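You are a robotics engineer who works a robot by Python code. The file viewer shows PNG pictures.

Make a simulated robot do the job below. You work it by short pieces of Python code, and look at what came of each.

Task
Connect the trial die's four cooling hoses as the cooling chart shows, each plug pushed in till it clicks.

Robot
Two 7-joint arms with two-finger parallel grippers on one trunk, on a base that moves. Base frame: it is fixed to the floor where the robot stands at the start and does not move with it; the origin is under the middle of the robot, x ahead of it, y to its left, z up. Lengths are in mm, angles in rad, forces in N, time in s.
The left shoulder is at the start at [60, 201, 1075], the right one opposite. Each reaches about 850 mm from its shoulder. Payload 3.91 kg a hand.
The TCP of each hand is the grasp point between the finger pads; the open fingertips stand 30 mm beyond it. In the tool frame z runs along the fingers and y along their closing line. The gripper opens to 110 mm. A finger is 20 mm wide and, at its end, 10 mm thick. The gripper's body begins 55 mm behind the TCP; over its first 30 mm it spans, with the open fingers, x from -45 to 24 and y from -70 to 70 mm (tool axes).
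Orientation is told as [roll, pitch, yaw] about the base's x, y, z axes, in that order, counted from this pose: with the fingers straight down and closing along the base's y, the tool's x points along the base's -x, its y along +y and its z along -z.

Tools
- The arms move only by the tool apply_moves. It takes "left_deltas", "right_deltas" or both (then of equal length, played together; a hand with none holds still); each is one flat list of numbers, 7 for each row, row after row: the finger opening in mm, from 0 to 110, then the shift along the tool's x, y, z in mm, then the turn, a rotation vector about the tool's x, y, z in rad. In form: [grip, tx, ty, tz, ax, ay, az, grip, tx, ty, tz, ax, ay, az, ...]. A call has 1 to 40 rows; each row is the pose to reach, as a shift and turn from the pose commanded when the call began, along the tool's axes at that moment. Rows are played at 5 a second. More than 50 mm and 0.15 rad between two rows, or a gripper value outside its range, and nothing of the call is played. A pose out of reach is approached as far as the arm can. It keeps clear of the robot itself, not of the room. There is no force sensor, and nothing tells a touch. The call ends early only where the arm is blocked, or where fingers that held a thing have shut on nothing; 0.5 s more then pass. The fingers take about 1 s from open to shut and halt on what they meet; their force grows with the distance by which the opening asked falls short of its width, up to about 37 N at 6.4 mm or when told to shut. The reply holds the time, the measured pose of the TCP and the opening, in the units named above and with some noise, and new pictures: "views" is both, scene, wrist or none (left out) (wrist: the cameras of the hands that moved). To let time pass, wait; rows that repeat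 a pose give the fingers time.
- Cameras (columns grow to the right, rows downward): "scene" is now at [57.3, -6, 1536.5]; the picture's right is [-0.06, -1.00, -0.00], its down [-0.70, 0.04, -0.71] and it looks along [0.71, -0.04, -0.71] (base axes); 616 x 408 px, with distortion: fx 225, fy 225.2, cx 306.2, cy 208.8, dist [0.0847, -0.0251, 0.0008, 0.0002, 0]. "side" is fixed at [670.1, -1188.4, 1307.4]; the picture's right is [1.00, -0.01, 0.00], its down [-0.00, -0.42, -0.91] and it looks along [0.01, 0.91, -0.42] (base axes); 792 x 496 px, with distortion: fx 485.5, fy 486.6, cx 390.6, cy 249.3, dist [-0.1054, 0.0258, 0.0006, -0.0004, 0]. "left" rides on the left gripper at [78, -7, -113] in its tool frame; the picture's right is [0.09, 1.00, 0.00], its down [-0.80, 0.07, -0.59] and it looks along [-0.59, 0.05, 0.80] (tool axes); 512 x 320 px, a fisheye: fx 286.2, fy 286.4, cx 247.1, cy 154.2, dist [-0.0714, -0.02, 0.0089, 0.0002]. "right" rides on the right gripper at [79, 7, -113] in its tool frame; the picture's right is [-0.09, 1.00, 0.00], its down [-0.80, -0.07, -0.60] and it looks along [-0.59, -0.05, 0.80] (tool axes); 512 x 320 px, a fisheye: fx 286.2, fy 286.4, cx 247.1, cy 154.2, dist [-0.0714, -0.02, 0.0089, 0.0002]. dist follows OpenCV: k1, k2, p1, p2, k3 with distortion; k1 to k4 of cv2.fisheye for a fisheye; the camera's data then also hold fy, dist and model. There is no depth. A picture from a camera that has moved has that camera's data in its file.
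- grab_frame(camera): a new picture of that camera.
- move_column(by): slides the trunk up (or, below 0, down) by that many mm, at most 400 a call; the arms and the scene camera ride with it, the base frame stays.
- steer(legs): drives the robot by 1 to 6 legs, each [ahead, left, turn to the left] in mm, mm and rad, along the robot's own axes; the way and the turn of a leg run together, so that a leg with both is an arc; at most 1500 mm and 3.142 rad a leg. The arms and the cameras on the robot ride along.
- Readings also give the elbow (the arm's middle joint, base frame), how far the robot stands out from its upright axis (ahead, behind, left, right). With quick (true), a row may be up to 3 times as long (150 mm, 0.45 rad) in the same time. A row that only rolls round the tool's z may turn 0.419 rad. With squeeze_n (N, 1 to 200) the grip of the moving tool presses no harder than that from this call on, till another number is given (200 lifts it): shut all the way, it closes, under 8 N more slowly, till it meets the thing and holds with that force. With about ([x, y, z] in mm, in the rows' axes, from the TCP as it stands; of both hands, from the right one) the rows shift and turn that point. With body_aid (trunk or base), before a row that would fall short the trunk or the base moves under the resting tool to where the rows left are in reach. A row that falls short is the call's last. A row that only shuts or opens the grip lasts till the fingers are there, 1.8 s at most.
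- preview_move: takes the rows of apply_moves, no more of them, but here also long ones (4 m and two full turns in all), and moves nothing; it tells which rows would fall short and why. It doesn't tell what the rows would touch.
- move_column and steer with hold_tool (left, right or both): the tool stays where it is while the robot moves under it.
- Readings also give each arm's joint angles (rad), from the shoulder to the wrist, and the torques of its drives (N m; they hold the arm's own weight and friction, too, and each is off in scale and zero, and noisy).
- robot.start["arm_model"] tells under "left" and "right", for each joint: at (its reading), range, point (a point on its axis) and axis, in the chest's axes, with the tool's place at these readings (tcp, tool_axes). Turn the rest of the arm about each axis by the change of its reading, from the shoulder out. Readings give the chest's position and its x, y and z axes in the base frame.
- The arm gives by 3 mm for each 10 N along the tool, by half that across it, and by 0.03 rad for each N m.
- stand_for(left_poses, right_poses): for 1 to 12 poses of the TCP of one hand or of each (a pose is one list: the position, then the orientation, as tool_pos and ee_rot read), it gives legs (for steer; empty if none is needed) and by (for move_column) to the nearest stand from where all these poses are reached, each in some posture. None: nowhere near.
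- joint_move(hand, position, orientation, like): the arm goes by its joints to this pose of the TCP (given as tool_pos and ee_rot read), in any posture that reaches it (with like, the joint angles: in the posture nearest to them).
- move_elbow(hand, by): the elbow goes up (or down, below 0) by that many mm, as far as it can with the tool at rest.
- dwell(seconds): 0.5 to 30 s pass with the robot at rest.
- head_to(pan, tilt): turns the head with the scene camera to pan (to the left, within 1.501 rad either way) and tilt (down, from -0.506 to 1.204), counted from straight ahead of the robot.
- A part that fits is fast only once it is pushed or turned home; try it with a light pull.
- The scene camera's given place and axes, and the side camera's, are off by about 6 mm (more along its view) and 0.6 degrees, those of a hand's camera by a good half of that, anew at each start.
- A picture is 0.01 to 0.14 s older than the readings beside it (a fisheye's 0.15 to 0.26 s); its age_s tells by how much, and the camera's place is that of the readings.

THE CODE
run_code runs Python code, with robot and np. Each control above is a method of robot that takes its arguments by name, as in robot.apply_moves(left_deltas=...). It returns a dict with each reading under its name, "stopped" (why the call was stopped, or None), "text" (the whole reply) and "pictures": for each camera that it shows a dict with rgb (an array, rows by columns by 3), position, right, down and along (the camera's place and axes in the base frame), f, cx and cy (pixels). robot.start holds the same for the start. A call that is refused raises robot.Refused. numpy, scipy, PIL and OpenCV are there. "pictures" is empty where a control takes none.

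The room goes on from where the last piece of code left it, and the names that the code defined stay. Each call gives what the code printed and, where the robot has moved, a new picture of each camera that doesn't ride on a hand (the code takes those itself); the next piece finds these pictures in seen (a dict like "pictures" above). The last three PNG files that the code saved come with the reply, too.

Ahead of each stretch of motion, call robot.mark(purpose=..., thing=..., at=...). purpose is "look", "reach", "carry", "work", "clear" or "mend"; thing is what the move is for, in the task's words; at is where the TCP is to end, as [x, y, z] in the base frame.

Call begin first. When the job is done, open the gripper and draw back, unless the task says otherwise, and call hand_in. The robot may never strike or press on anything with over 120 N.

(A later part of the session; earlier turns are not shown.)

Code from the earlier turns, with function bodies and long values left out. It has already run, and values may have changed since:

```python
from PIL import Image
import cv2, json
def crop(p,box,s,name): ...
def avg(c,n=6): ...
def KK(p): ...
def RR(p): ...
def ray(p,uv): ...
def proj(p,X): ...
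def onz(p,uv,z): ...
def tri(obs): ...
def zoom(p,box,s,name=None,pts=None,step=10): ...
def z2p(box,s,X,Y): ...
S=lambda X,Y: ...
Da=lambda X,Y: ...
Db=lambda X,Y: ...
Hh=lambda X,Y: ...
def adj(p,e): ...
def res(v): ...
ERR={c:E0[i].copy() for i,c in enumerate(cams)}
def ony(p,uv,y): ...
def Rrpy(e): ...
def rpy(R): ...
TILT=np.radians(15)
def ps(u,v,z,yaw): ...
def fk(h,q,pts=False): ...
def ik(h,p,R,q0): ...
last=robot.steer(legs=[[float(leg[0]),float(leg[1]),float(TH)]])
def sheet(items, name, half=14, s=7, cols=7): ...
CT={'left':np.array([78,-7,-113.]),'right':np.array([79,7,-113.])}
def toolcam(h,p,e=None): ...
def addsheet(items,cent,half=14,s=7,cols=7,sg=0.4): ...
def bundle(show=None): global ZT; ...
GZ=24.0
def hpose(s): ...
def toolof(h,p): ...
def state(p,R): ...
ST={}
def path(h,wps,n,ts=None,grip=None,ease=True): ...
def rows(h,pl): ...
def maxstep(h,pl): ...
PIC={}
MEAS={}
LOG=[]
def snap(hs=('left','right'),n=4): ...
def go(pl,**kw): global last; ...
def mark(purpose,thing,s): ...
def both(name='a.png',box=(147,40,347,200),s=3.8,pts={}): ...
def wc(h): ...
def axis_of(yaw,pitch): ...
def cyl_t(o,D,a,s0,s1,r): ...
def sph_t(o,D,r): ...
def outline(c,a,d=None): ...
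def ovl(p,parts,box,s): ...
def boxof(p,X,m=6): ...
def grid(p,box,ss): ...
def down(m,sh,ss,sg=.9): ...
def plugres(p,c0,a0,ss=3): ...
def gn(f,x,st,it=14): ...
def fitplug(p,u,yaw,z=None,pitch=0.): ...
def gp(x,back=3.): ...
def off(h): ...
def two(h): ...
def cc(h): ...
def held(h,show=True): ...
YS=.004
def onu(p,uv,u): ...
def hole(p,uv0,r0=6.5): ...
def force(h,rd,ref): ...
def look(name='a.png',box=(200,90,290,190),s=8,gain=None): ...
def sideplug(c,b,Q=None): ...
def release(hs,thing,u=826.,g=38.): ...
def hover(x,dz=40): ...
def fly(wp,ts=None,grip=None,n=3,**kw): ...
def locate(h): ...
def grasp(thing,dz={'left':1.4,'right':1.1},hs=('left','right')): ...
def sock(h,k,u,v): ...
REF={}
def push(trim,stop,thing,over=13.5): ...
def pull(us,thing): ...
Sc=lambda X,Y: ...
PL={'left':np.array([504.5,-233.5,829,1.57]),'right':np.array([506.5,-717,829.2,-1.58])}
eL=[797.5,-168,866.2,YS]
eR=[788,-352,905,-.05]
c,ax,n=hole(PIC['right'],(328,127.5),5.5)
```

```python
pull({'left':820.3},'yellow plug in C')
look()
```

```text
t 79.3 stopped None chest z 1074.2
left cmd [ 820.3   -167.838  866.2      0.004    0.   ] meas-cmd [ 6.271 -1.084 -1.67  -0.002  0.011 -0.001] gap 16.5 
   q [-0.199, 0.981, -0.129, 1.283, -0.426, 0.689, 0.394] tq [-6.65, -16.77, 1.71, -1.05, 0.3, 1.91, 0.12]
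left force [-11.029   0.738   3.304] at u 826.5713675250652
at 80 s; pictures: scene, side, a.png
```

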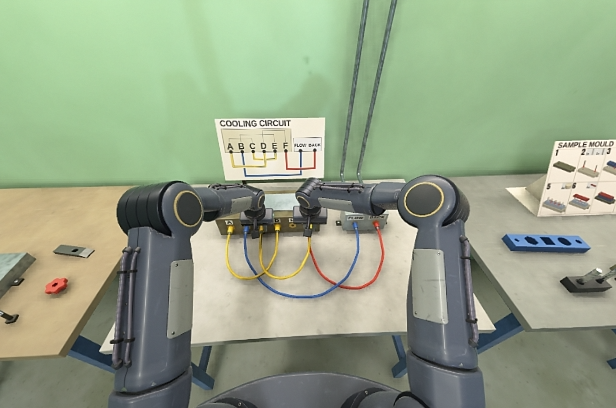

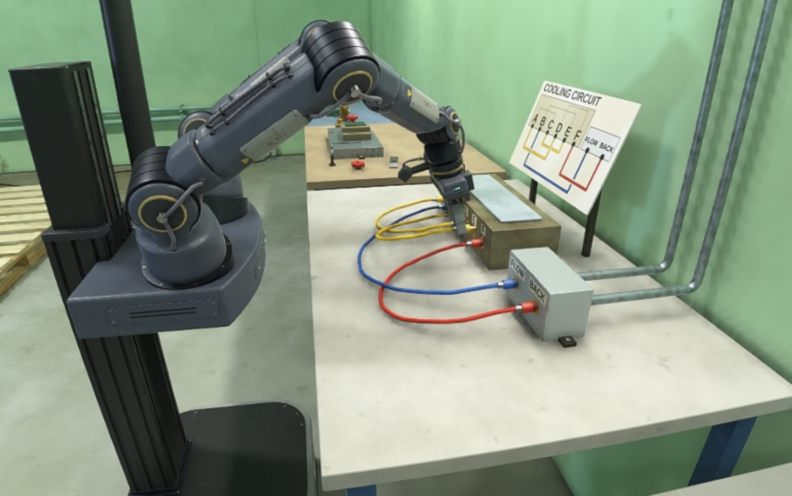

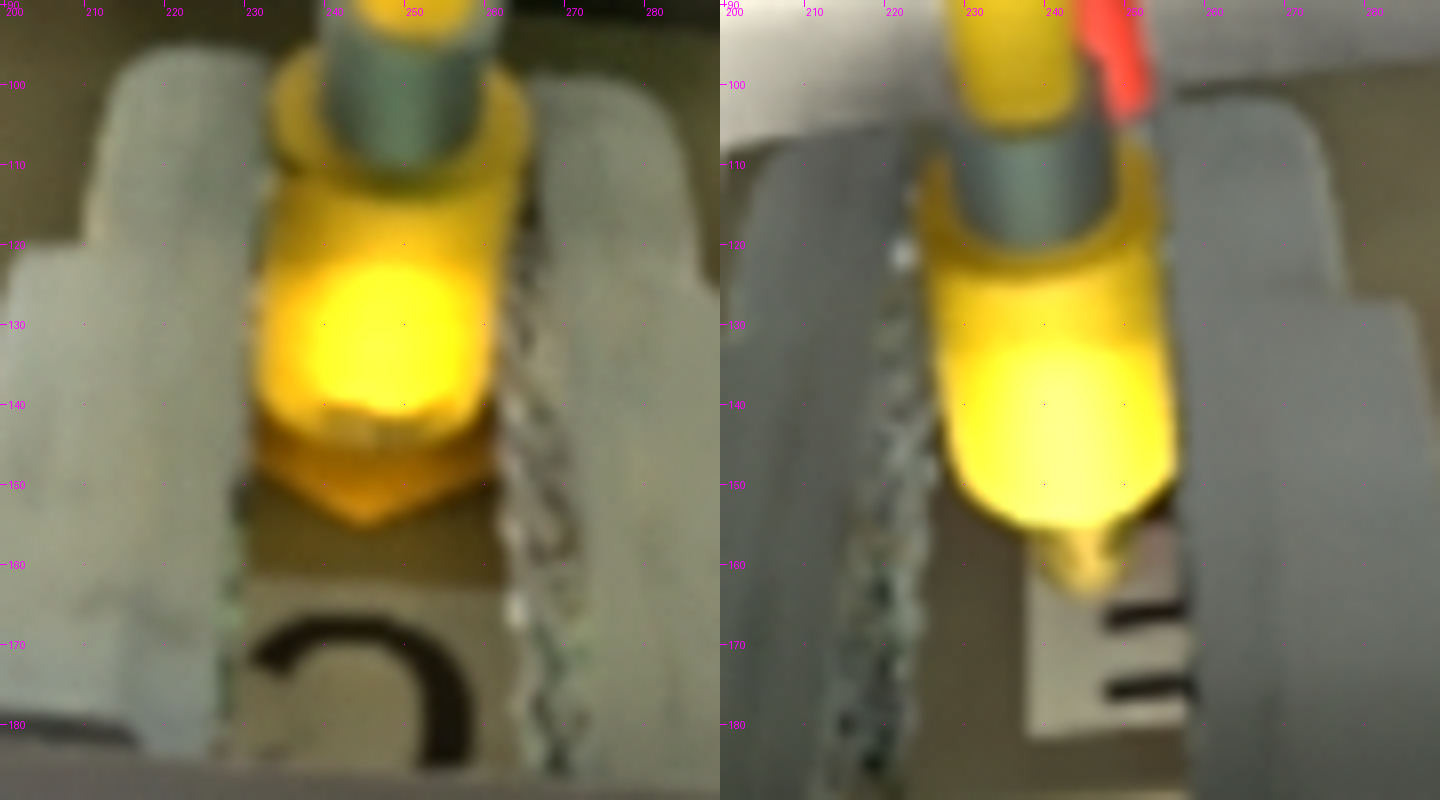

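```python
release(['left'],'yellow plug in C',825.5)
eR=[796,-287.8,866.4,YS]
mark('carry','last yellow plug to E',eR)
fly({'left':[[812,-167,902,.004],[725,-85,965,.004],[660,-30,1002,.004],[620,0,1020,.004]],
     'right':[[788,-352,905,-.05],[789,-318,901,-.02],[792,-291,883,0],eR]},[.2,.55,.8,1],n=14)
both(box=(110,30,390,200),s=2.75,pts={'right':sock('right','E',842.2,-288.2)},name='b.png')
look()
```

```text
t 80.4 stopped None chest z 1075.2
left cmd [ 825.5   -167.838  866.2      0.004    0.   ] meas-cmd [-1.004 -0.118 -1.162 -0.004  0.003 -0.001] gap 37.6 
   q [-0.197, 0.988, -0.126, 1.271, -0.422, 0.702, 0.389] tq [-5.89, -17.12, 1.87, -4.98, -0.02, -0.07, 0.0]
rows 17
t 84.9 stopped None chest z 1074.9
left cmd [ 620.      -0.    1020.       0.004    0.   ] meas-cmd [-0.01   1.84   2.008 -0.002  0.003 -0.001] gap 37.6 
   q [-0.024, 0.122, -0.164, 1.925, -0.387, 0.81, 0.045] tq [-2.71, -7.49, 2.16, -4.73, 0.0, -0.17, 0.04]
right cmd [ 796.    -287.8    866.4      0.004    0.   ] meas-cmd [-1.043 -0.972  0.844 -0.005 -0.002 -0.001] gap 16.5 
   q [-0.182, 1.159, 0.424, 1.199, -1.04, 0.976, 0.979] tq [-6.36, -17.72, 4.67, -4.17, -0.14, -0.23, -0.03]
at 85 s; pictures: scene, side, b.png, a.png
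```

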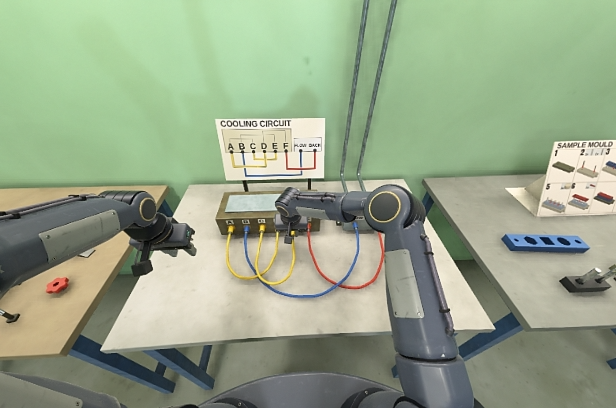

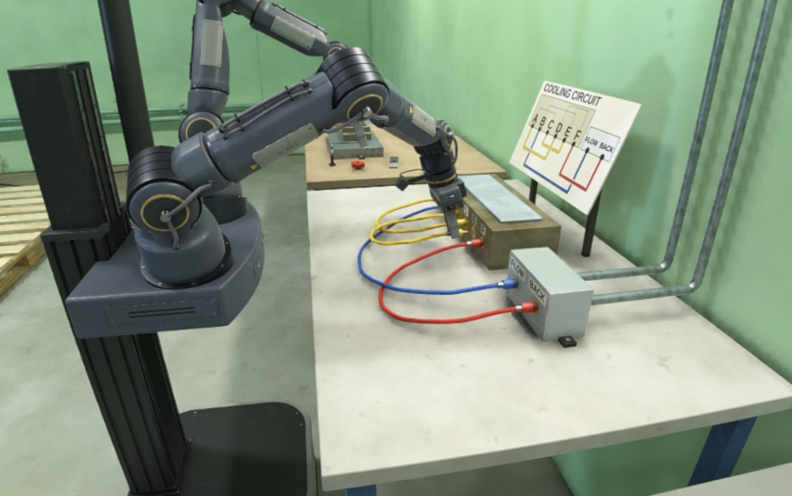

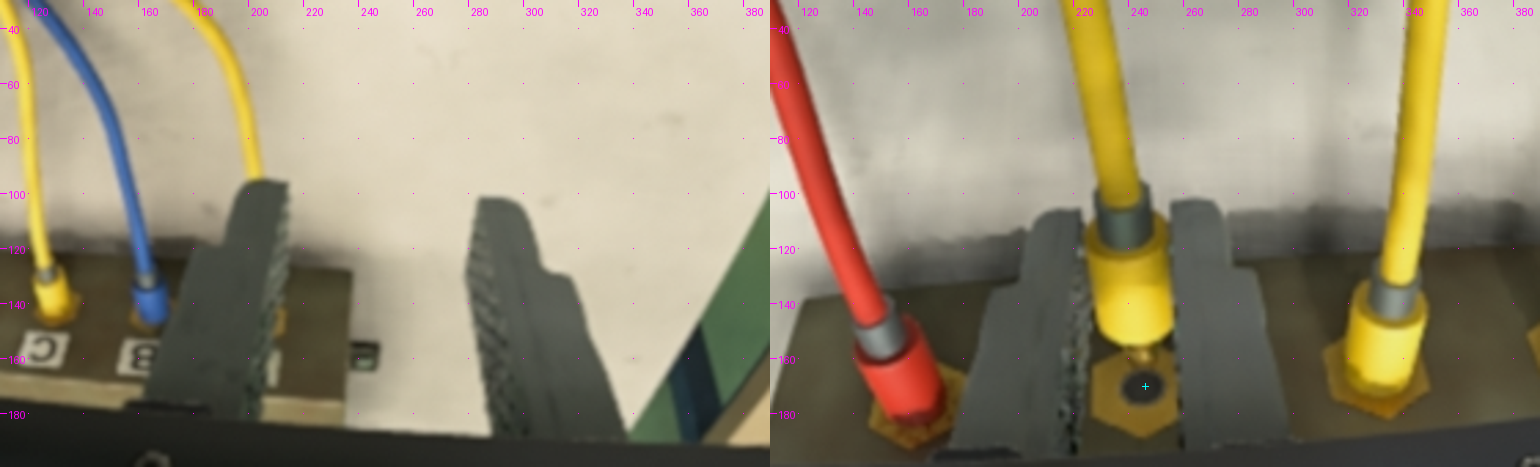

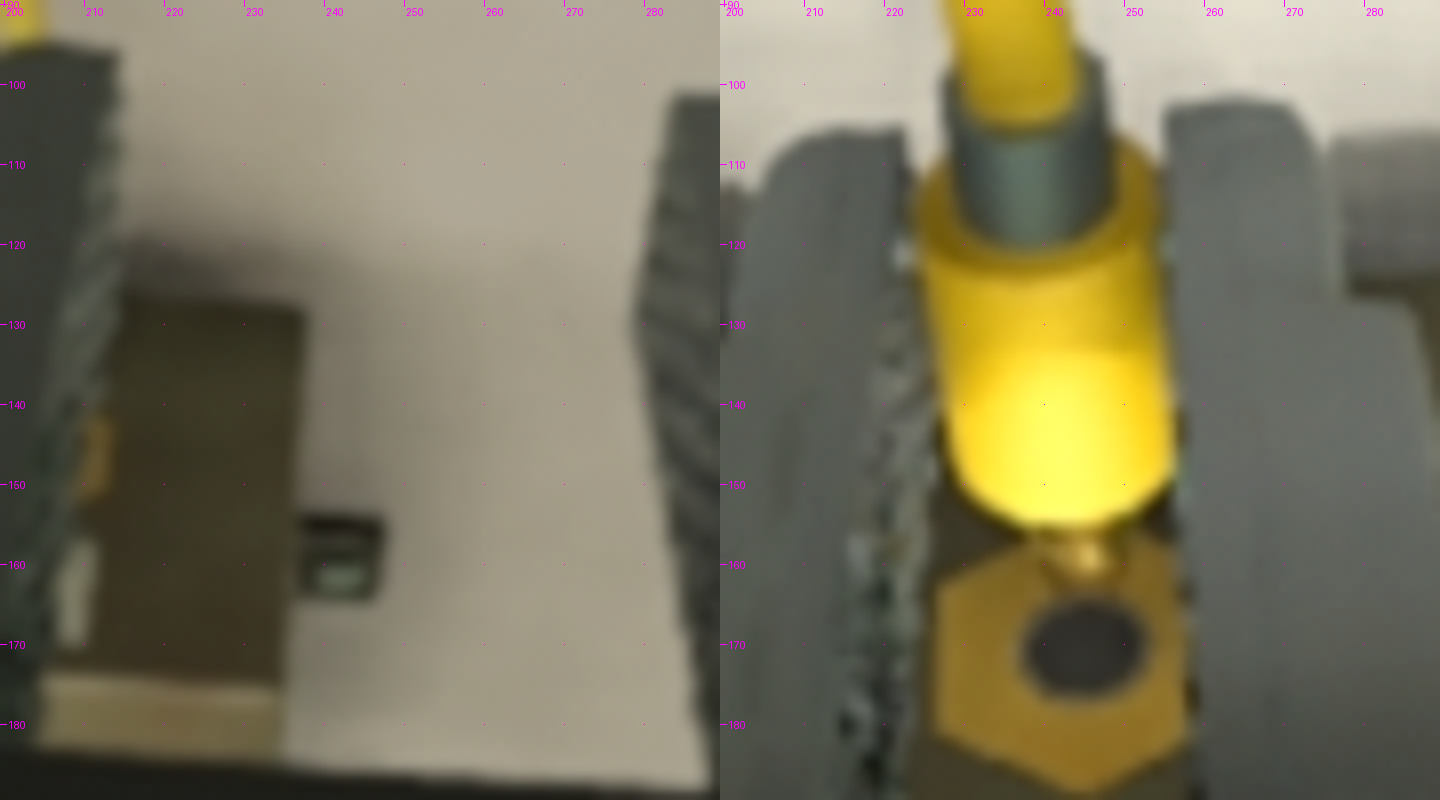

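```python
push({'right':(-.4,.2)},{'right':824.2},'yellow plug into E')
look()
```

```text
t 86.9 stopped None chest z 1074.2
right cmd [ 837.7   -288.033  866.6      0.004    0.025] meas-cmd [-12.868   0.153   0.008  -0.001  -0.04   -0.005] gap 16.5 
   q [-0.185, 1.241, 0.435, 1.007, -0.998, 1.047, 0.852] tq [-4.39, -23.5, 2.65, -13.55, -3.58, -5.08, -0.06]
right force [28.832  4.049 -2.975] at u 824.8322044030101
at 87 s; pictures: scene, side, a.png
```

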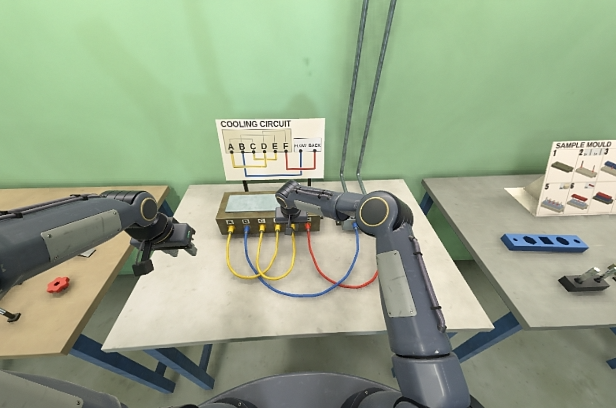

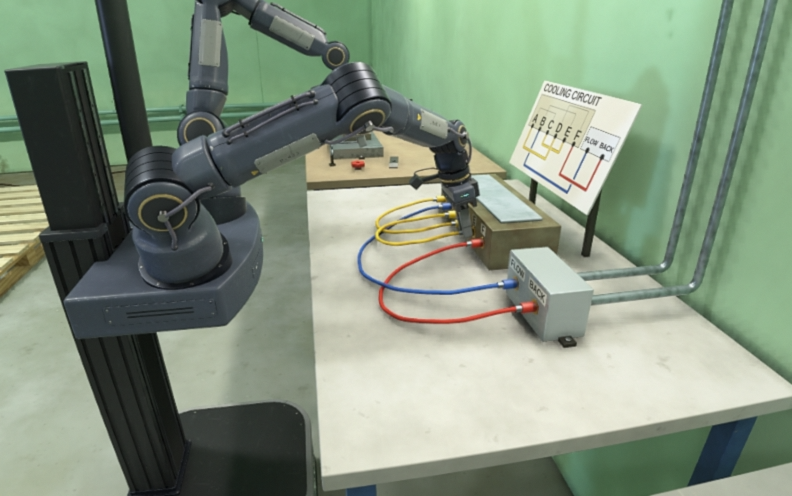

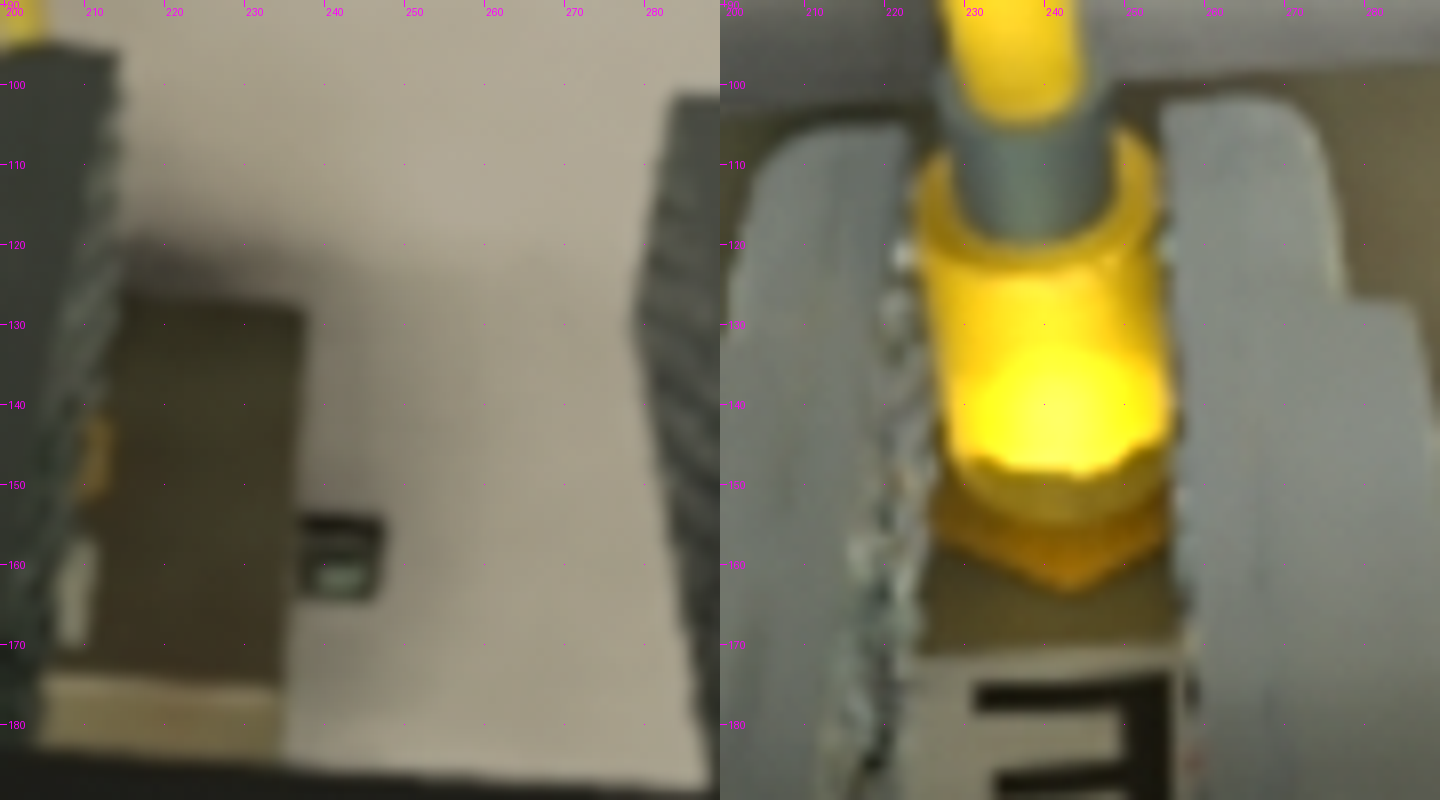

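```python
pull({'right':818.3},'yellow plug in E')
look()
```

```text
t 88.1 stopped None chest z 1074.5
right cmd [ 818.3   -288.033  866.6      0.004    0.   ] meas-cmd [ 5.428 -1.093 -1.379 -0.006  0.009  0.005] gap 17.1 
   q [-0.171, 1.208, 0.443, 1.086, -1.042, 1.0, 0.911] tq [-8.67, -17.56, 6.29, -0.69, 1.33, 1.17, -0.03]
right force [-11.516  -0.205   4.215] at u 823.7276540298261
at 88 s; pictures: scene, side, a.png
```

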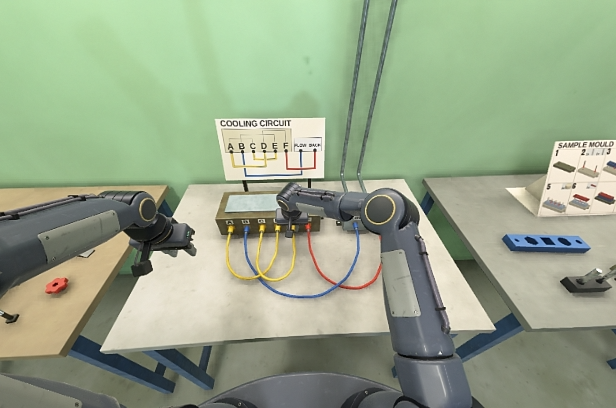

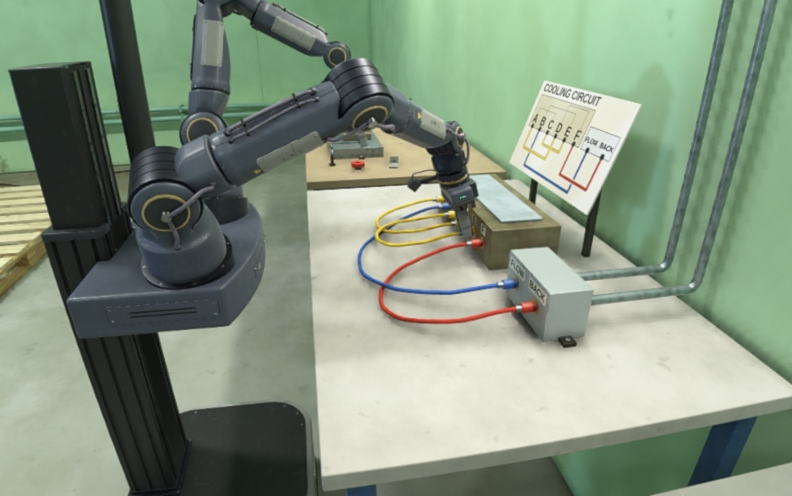

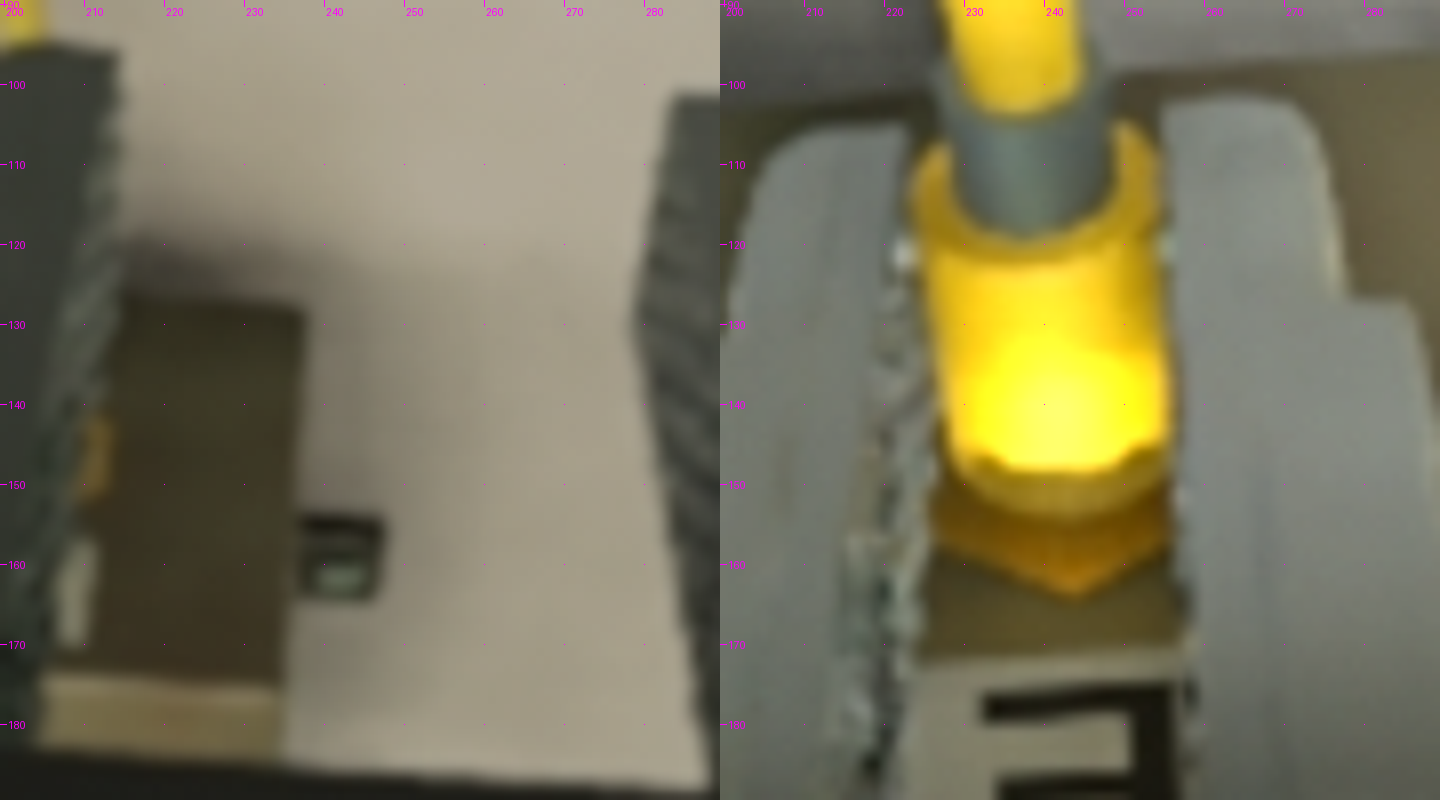

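```python
release(['right'],'yellow plug in E',824.3)
ims=[]
for rd,pc,st,ms in LOG:
    if rd['right_finger_gap']>30 and st['right'][0]>820:
        a=pc['right']['rgb'].astype(float);ims.append(zoom(np.clip(a*100/a[95:180,210:275].mean(),0,255).astype(np.uint8),(212,95,272,180),6.4))
Image.fromarray(np.hstack(ims)).save('a.png')
```

```text
t 89.6 stopped None chest z 1074.0
right cmd [ 824.3   -288.033  866.6      0.004    0.   ] meas-cmd [ 0.378 -0.842 -0.406 -0.003 -0.     0.003] gap 37.7 
   q [-0.171, 1.22, 0.447, 1.056, -1.03, 1.021, 0.887] tq [-6.14, -18.18, 4.05, -3.93, -0.15, -0.2, -0.08]
at 90 s; pictures: scene, side, a.png
```

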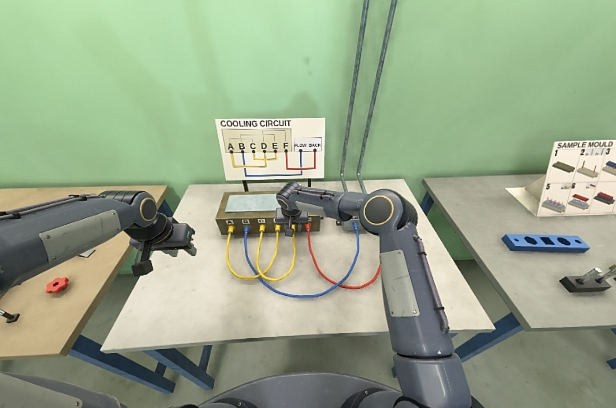

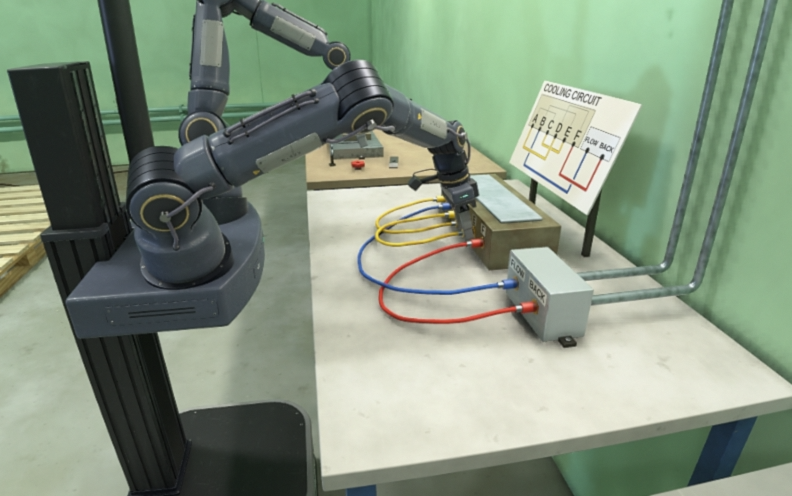

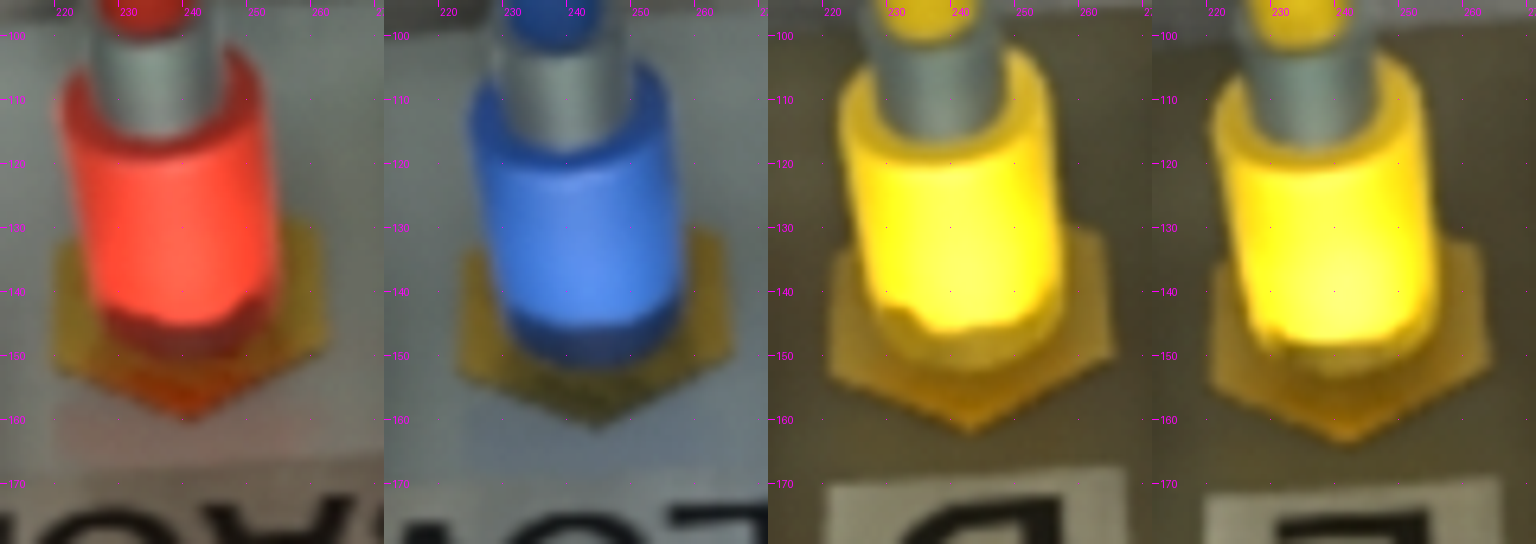

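```python
def seat(h,p):
    q=toolcam(h,p,ERR[h]);R=Rrpy([0,-TILT,0])
    c=R@(q['position']-[0,0,GZ]);I=p['rgb'].astype(np.float32)
    rr=np.arange(80,182,.1);cu=(249.5-(rr-105)*.12) if h=='left' else (237.3+(rr-110)*.13)
    pr=np.mean([cv2.remap(I,np.float32(cu+d)[None],np.float32(rr)[None],cv2.INTER_CUBIC)[0] for d in(-1.5,0,1.5)],0)
    sat=(pr.max(1)-pr.min(1))/pr.max(1);m=int(((101 if h=='left' else 110)-80)*10)
    th=(sat[m]+sat[m+110])/2;a=rr[m-np.argmax(sat[m::-1]>th)];b=rr[m+np.argmax(sat[m:]>th)]
    g=np.gradient(cv2.GaussianBlur(pr[:,0:1]+pr[:,1:2],(0,0),6)[:,0]);w=(rr>(156 if h=='left' else 165))&(rr<(165 if h=='left' else 175));e=rr[w][np.argmax(g[w])]
    def at(r,z):
        d=R@ray(q,(np.interp(r,rr,cu),r));return (c+d*(z-c[2])/d[2])[0]
    return round(a,1),round(b,1),round(e,1),'mm',round(at(e,17.5)-at((a+b)/2,4),2)
for h in CT:
    for rd,pc,st,ms in LOG:
        if st[h][0]>815: print(h,rd['t'],st[h][:2],rd[h+'_finger_gap'],*seat(h,pc[h]))
p=avg('right',6);print(seat('right',p));zoom(np.clip(p['rgb']*1.4,0,255).astype(np.uint8),(90,20,420,200),4.5,'a.png')
```

```text
left 19.1 [ 830.    -348.485] 16.4 94.2 109.1 161.8 mm 32.88
left 19.8 [ 836.    -348.485] 16.4 94.2 109.1 160.2 mm 31.38
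left 20.7 [ 842.    -348.485] 16.4 92.4 107.3 159.0 mm 31.49
left 21.7 [ 822.    -348.485] 16.4 92.1 107.1 159.5 mm 32.12
left 22.7 [ 826.    -348.485] 38.4 92.4 108.0 159.3 mm 31.53
left 38.5 [ 839.    -108.836] 16.5 94.9 110.3 160.7 mm 31.19
left 39.5 [ 819.5   -108.836] 16.5 93.9 110.1 161.6 mm 32.45
left 40.4 [ 825.5   -108.836] 38.4 93.6 110.2 161.9 mm 32.8
left 57.3 [839.5   -47.834] 16.6 93.2 107.8 159.8 mm 31.79
left 58.4 [820.8   -47.834] 16.6 93.1 107.8 160.5 mm 32.47
left 60.1 [825.8   -47.834] 38.2 92.8 108.3 160.4 mm 32.31
left 78.1 [ 838.    -167.838] 16.5 95.4 110.7 161.8 mm 31.92
left 79.3 [ 820.3   -167.838] 16.5 95.0 110.7 162.1 mm 32.34
left 80.4 [ 825.5   -167.838] 37.6 95.8 111.0 162.8 mm 32.62
right 19.1 [ 830.    -618.744] 16.1 101.9 117.2 165.1 mm 29.28
right 19.8 [ 836.    -618.744] 16.1 102.2 117.2 165.1 mm 29.17
right 20.7 [ 842.    -618.744] 16.1 100.9 116.0 165.1 mm 30.04
right 21.7 [ 822.    -618.744] 16.1 100.2 115.6 170.6 mm 35.69
right 22.7 [ 826.    -618.744] 38.1 100.4 115.9 170.1 mm 35.03
right 38.5 [ 839.7   -536.363] 16.2 102.5 117.2 171.5 mm 35.23
right 39.5 [ 820.2   -536.363] 16.2 102.2 117.4 172.2 mm 35.96
right 40.4 [ 825.5   -536.363] 38.5 102.4 117.8 171.6 mm 35.16
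right 57.3 [ 839.8   -227.837] 16.4 101.7 116.1 175.0 mm 39.43
right 58.4 [ 820.6   -227.837] 16.4 101.7 116.2 175.0 mm 39.39
right 60.1 [ 825.8   -227.837] 38.4 101.8 116.7 168.9 mm 33.1
right 86.9 [ 837.7   -288.033] 16.5 105.8 119.7 170.4 mm 32.11
right 88.1 [ 818.3   -288.033] 17.1 104.3 119.1 171.4 mm 33.84
right 89.6 [ 824.3   -288.033] 37.7 102.6 117.7 170.5 mm 34.03
(np.float64(102.6), np.float64(117.7), np.float64(170.5), 'mm', np.float64(34.03))
at 90 s; pictures: a.png
```

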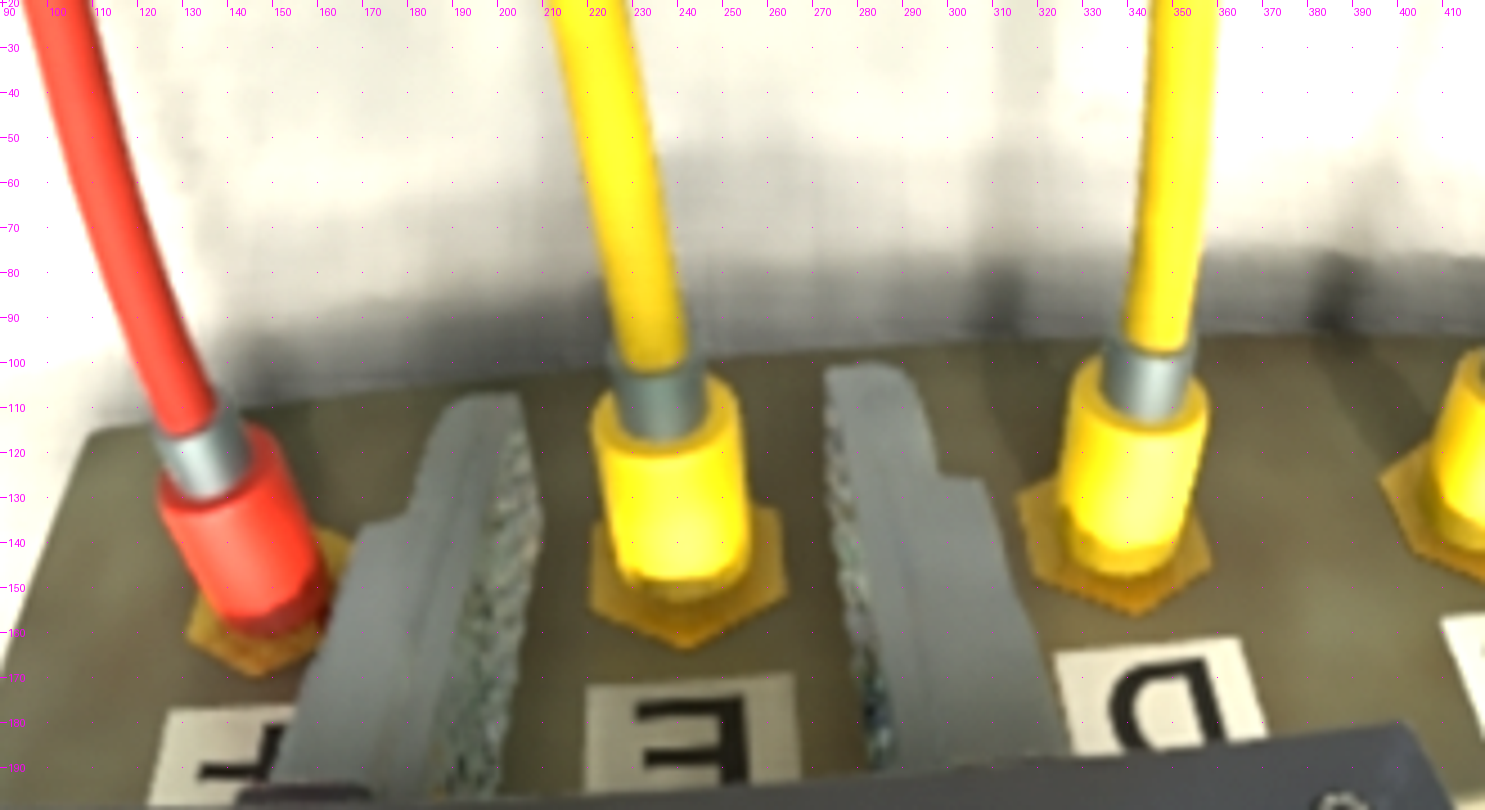

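```python
REF['right']=last
T=ST['right']+[0,-.8,-.4,0,0]
mark('work','yellow plug in E, light pull',T+[-9.5,0,0,0,0])
go({'right':[(26.,T),(0.,T)]})
print(seat('right',PIC['right']));g0=PIC['right']
go({'right':[(0.,T+[-d,0,0,0,-d*.0012]) for d in (3,6.5,9.5,9.5)]})
print(seat('right',PIC['right']),1000*force('right',last,REF['right']),MEAS['right'][0])
def strip(ps_,name='a.png',s=8):
    Image.fromarray(np.hstack([zoom(np.clip(p['rgb']*(100/p['rgb'][95:180,210:275].mean()),0,255).astype(np.uint8),(205,90,280,190),s) for p in ps_])).save(name)
strip([g0,PIC['right']])
```

```text
t 90.7 stopped None chest z 1074.0
right cmd [ 824.3   -288.833  866.2      0.004    0.   ] meas-cmd [-0.028  0.141  1.061 -0.002 -0.004  0.002] gap 16.3 
   q [-0.171, 1.222, 0.449, 1.049, -1.026, 1.025, 0.88] tq [-5.64, -18.3, 3.8, -4.31, -0.31, 0.03, -0.06]
(np.float64(101.4), np.float64(115.7), np.float64(169.5), 'mm', np.float64(34.17))
t 91.9 stopped None chest z 1074.1
right cmd [ 814.8   -288.833  866.2      0.004   -0.011] meas-cmd [0.744 0.287 0.214 0.002 0.005 0.005] gap 16.3 
   q [-0.168, 1.199, 0.445, 1.101, -1.028, 1.007, 0.901] tq [-5.11, -18.07, 3.54, -4.05, -0.16, 0.46, 0.04]
(np.float64(101.5), np.float64(115.9), np.float64(167.3), 'mm', np.float64(31.94)) [-1.718 -2.349  0.859] 815.5443076886418
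at 92 s; pictures: scene, side, a.png
```

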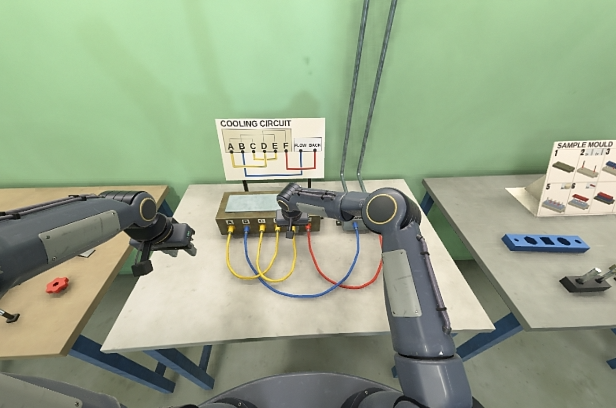

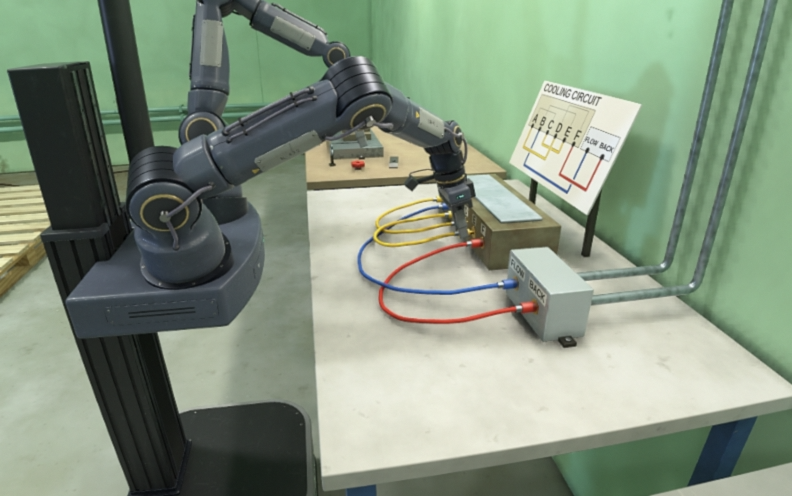

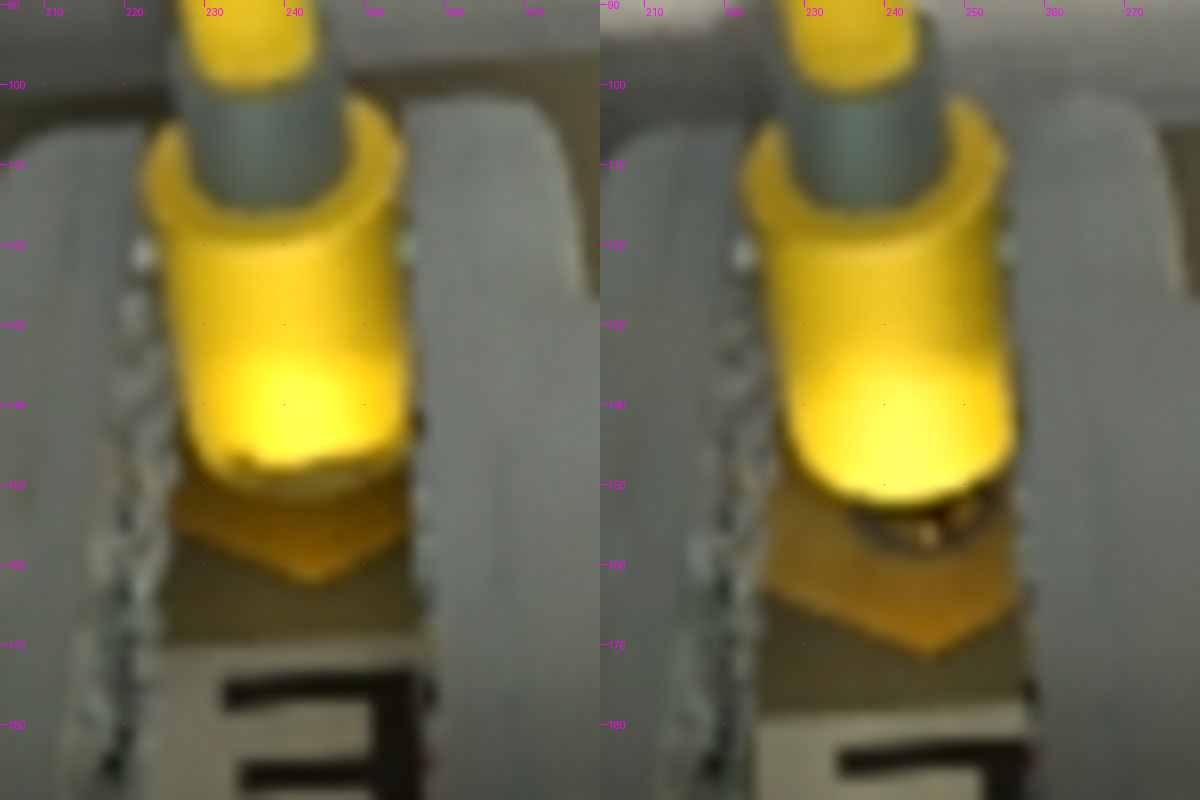

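```python
def seat2(h,p,lo,hi):
    q=toolcam(h,p,ERR[h]);R=Rrpy([0,-TILT,0]);c=R@(q['position']-[0,0,GZ]);I=p['rgb'].astype(np.float32)
    rr=np.arange(80,196,.1);cu=(249.5-(rr-105)*.12) if h=='left' else (237.3+(rr-110)*.13)
    pr=np.mean([cv2.remap(I,np.float32(cu+d)[None],np.float32(rr)[None],cv2.INTER_CUBIC)[0] for d in(-1.5,0,1.5)],0)
    sat=(pr.max(1)-pr.min(1))/pr.max(1);m=int(((101 if h=='left' else 109)-80)*10)
    th=(sat[m]+sat[m+110])/2;b=rr[m+np.argmax(sat[m:]>th)]
    g=np.gradient(cv2.GaussianBlur(pr[:,2:3],(0,0),6)[:,0]);g[(rr<lo)|(rr>hi)]=0
    i=np.argmax(g>.5*g.max());i+=np.argmax(g[i:i+20]);w=slice(i-15,i+16);e=(rr[w]*g[w].clip(0)).sum()/g[w].clip(0).sum()
    def at(r,z):
        d=R@ray(q,(np.interp(r,rr,cu),r));return (c+d*(z-c[2])/d[2])[0]
    return np.array([b,e,at(e,17.5)-at(b,4)])
for h in CT:
    for rd,pc,st,ms in LOG:
        if st[h][0]>812 and st[h][1]>-400: print(h,rd['t'],st[h][:2],rd[h+'_finger_gap'],seat2(h,pc[h],156 if h=='left' else 164,190))
import io,contextlib
S0=ST['right'].copy();S0[4]=0;S0[1]=-288.3;S0[2]=866.3
mark('mend','yellow plug out of E',np.r_[794,S0[1:]])
go({'right':path('right',[np.r_[794,S0[1:]]],3)});REF['right']=last;pics=[PIC['right']]
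mark('work','yellow plug into E',np.r_[826,S0[1:]])
def step(h,us,stop=826,lo=164):
    with contextlib.redirect_stdout(io.StringIO()):
        go({h:[(0.,np.r_[u,ST[h][1:4],max(0,u-stop+2)*.002]) for u in us]})
    print(last['t'],'cmd',us[-1],'meas',MEAS[h][[0,4]],'F',1000*force(h,last,REF[h]),'tq6',last[h+'_joint torques'][5],'seat',seat2(h,PIC[h],lo,192));pics.append(PIC[h])
for us in [(802,809,815),(821,),(825,),(828,),(831,),(834,),(838,)]: step('right',us)
strip(pics[:4],'a.png',5);strip(pics[4:],'b.png',5)
```

```text
left 19.1 [ 830.    -348.485] 16.4 [109.1   161.802  27.678]
left 19.8 [ 836.    -348.485] 16.4 [109.1  160.17  26.15]
left 20.7 [ 842.    -348.485] 16.4 [107.3   158.99   26.337]
left 21.7 [ 822.    -348.485] 16.4 [107.1   159.514  26.962]
left 22.7 [ 826.    -348.485] 38.4 [108.    159.346  26.17 ]
left 38.5 [ 839.    -108.836] 16.5 [110.3   168.746  33.595]
left 39.5 [ 819.5   -108.836] 16.5 [110.1   169.082  34.079]
left 40.4 [ 825.5   -108.836] 38.4 [110.2   161.796  26.883]
left 57.3 [839.5   -47.834] 16.6 [107.8   159.762  26.696]
left 58.4 [820.8   -47.834] 16.6 [107.8   160.472  27.355]
left 60.1 [825.8   -47.834] 38.2 [108.3   160.331  26.87 ]
left 78.1 [ 838.    -167.838] 16.5 [110.7   161.669  26.404]
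left 79.3 [ 820.3   -167.838] 16.5 [110.7   162.118  26.828]
left 80.4 [ 825.5   -167.838] 37.6 [111.    162.768  27.228]
right 57.3 [ 839.8   -227.837] 16.4 [116.2   167.587  26.908]
right 58.4 [ 820.6   -227.837] 16.4 [116.3   168.457  27.67 ]
right 60.1 [ 825.8   -227.837] 38.4 [116.8   168.937  27.77 ]
right 86.9 [ 837.7   -288.033] 16.5 [119.    170.292  27.479]
right 88.1 [ 818.3   -288.033] 17.1 [118.8   171.332  28.653]
right 89.6 [ 824.3   -288.033] 37.7 [117.8   170.542  28.608]
right 90.7 [ 824.3   -288.833] 16.3 [115.8   169.571  29.112]
right 91.9 [ 814.8   -288.833] 16.3 [116.    178.335  37.897]
t 92.9 stopped None chest z 1074.0
right cmd [ 794.    -288.3    866.3      0.004    0.   ] meas-cmd [-0.102 -1.647 -0.646  0.001  0.001 -0.001] gap 16.3 
   q [-0.175, 1.15, 0.422, 1.216, -1.045, 0.963, 0.981] tq [-6.1, -17.65, 4.77, -4.0, -0.17, -0.33, 0.04]
93.8 cmd 815 meas [814.21   -0.001] F [ 1.528 -0.573 -0.138] tq6 -0.4 seat [116.    181.742  41.595]
94.3 cmd 821 meas [819.592  -0.004] F [ 4.396 -1.101 -0.146] tq6 -0.77 seat [116.    177.611  37.129]
94.7 cmd 825 meas [821.678  -0.011] F [ 8.931 -0.587  0.006] tq6 -1.46 seat [115.9   174.429  33.89 ]
95.2 cmd 828 meas [822.077  -0.014] F [13.961  0.013 -0.949] tq6 -2.27 seat [115.7   172.87   32.453]
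95.9 cmd 831 meas [826.714  -0.006] F [12.591 -0.244 -1.1  ] tq6 -2.03 seat [115.6   175.789  35.509]
96.3 cmd 834 meas [824.947  -0.004] F [17.372  0.016 -1.46 ] tq6 -2.78 seat [115.6   175.786  35.505]
96.8 cmd 838 meas [826.415  -0.007] F [25.542  1.009 -2.26 ] tq6 -4.14 seat [115.6   167.731  27.479]
at 97 s; pictures: scene, side, a.png, b.png
```

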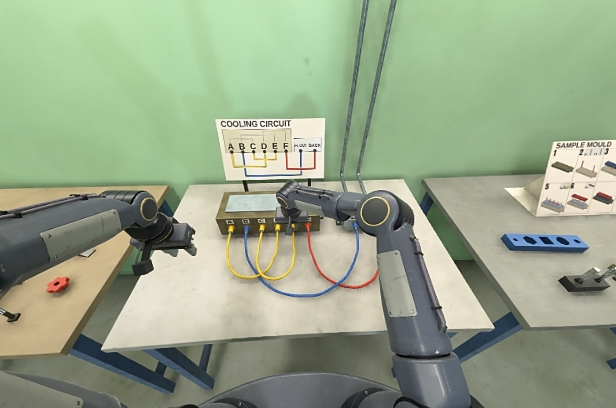

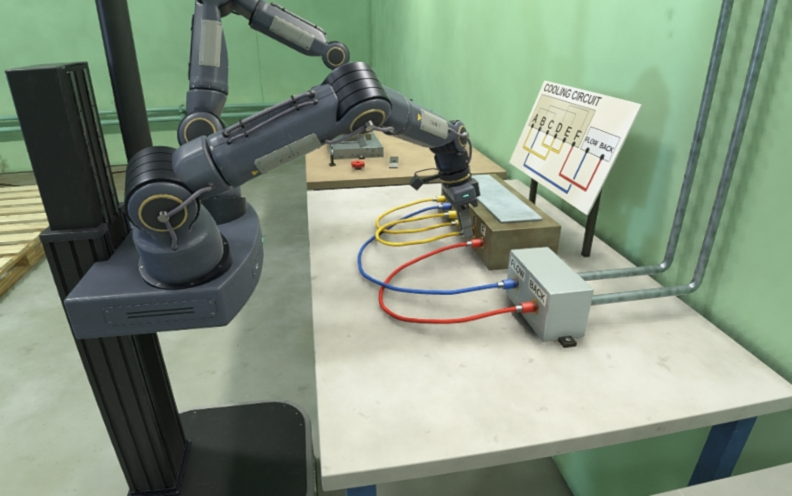

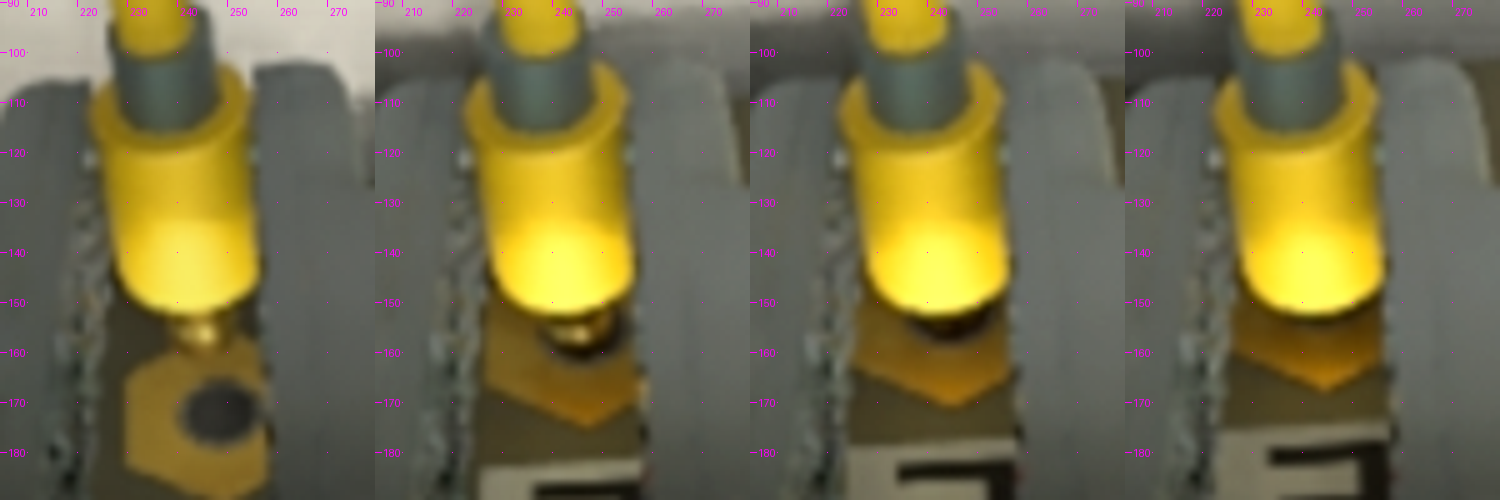

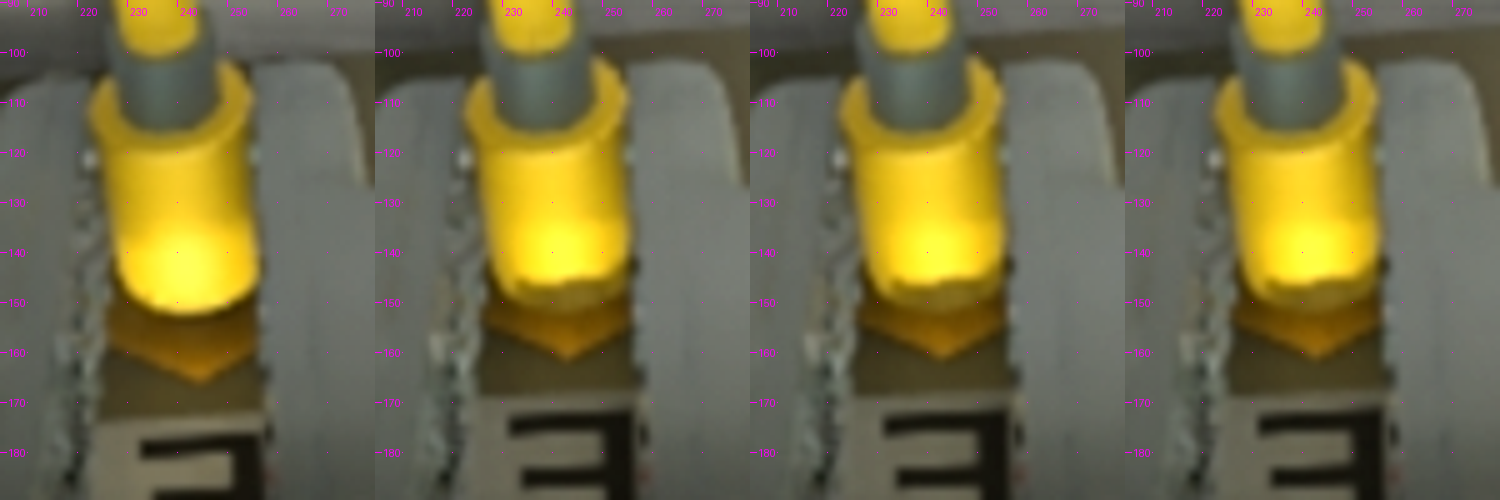

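```python
for p in pics[5:]: print(seat2('right',p,164,172))
mark('work','yellow plug in E, light pull',np.r_[823,S0[1:]])
step('right',(833,828,824.5,823));print(seat2('right',PIC['right'],164,172))
for rd,pc,st,ms in LOG:
    if 38<rd['t']<41: print('B',seat2('left',pc['left'],156,164),'FLOW',seat2('right',pc['right'],165,174))
strip(pics[-2:])
```

```text
[115.6   167.839  27.583]
[115.6   167.789  27.535]
[115.6   167.731  27.479]
97.7 cmd 823 meas [826.367  -0.001] F [-3.475 -1.851  0.902] tq6 0.44 seat [115.7   175.793  35.44 ]
[115.7   167.964  27.63 ]
B [110.3   160.725  25.806] FLOW [117.4   165.241  23.817]
B [110.1   161.537  26.712] FLOW [117.6   165.435  23.853]
B [110.2   161.796  26.883] FLOW [117.9   165.409  23.609]
at 98 s; pictures: scene, side, a.png
```

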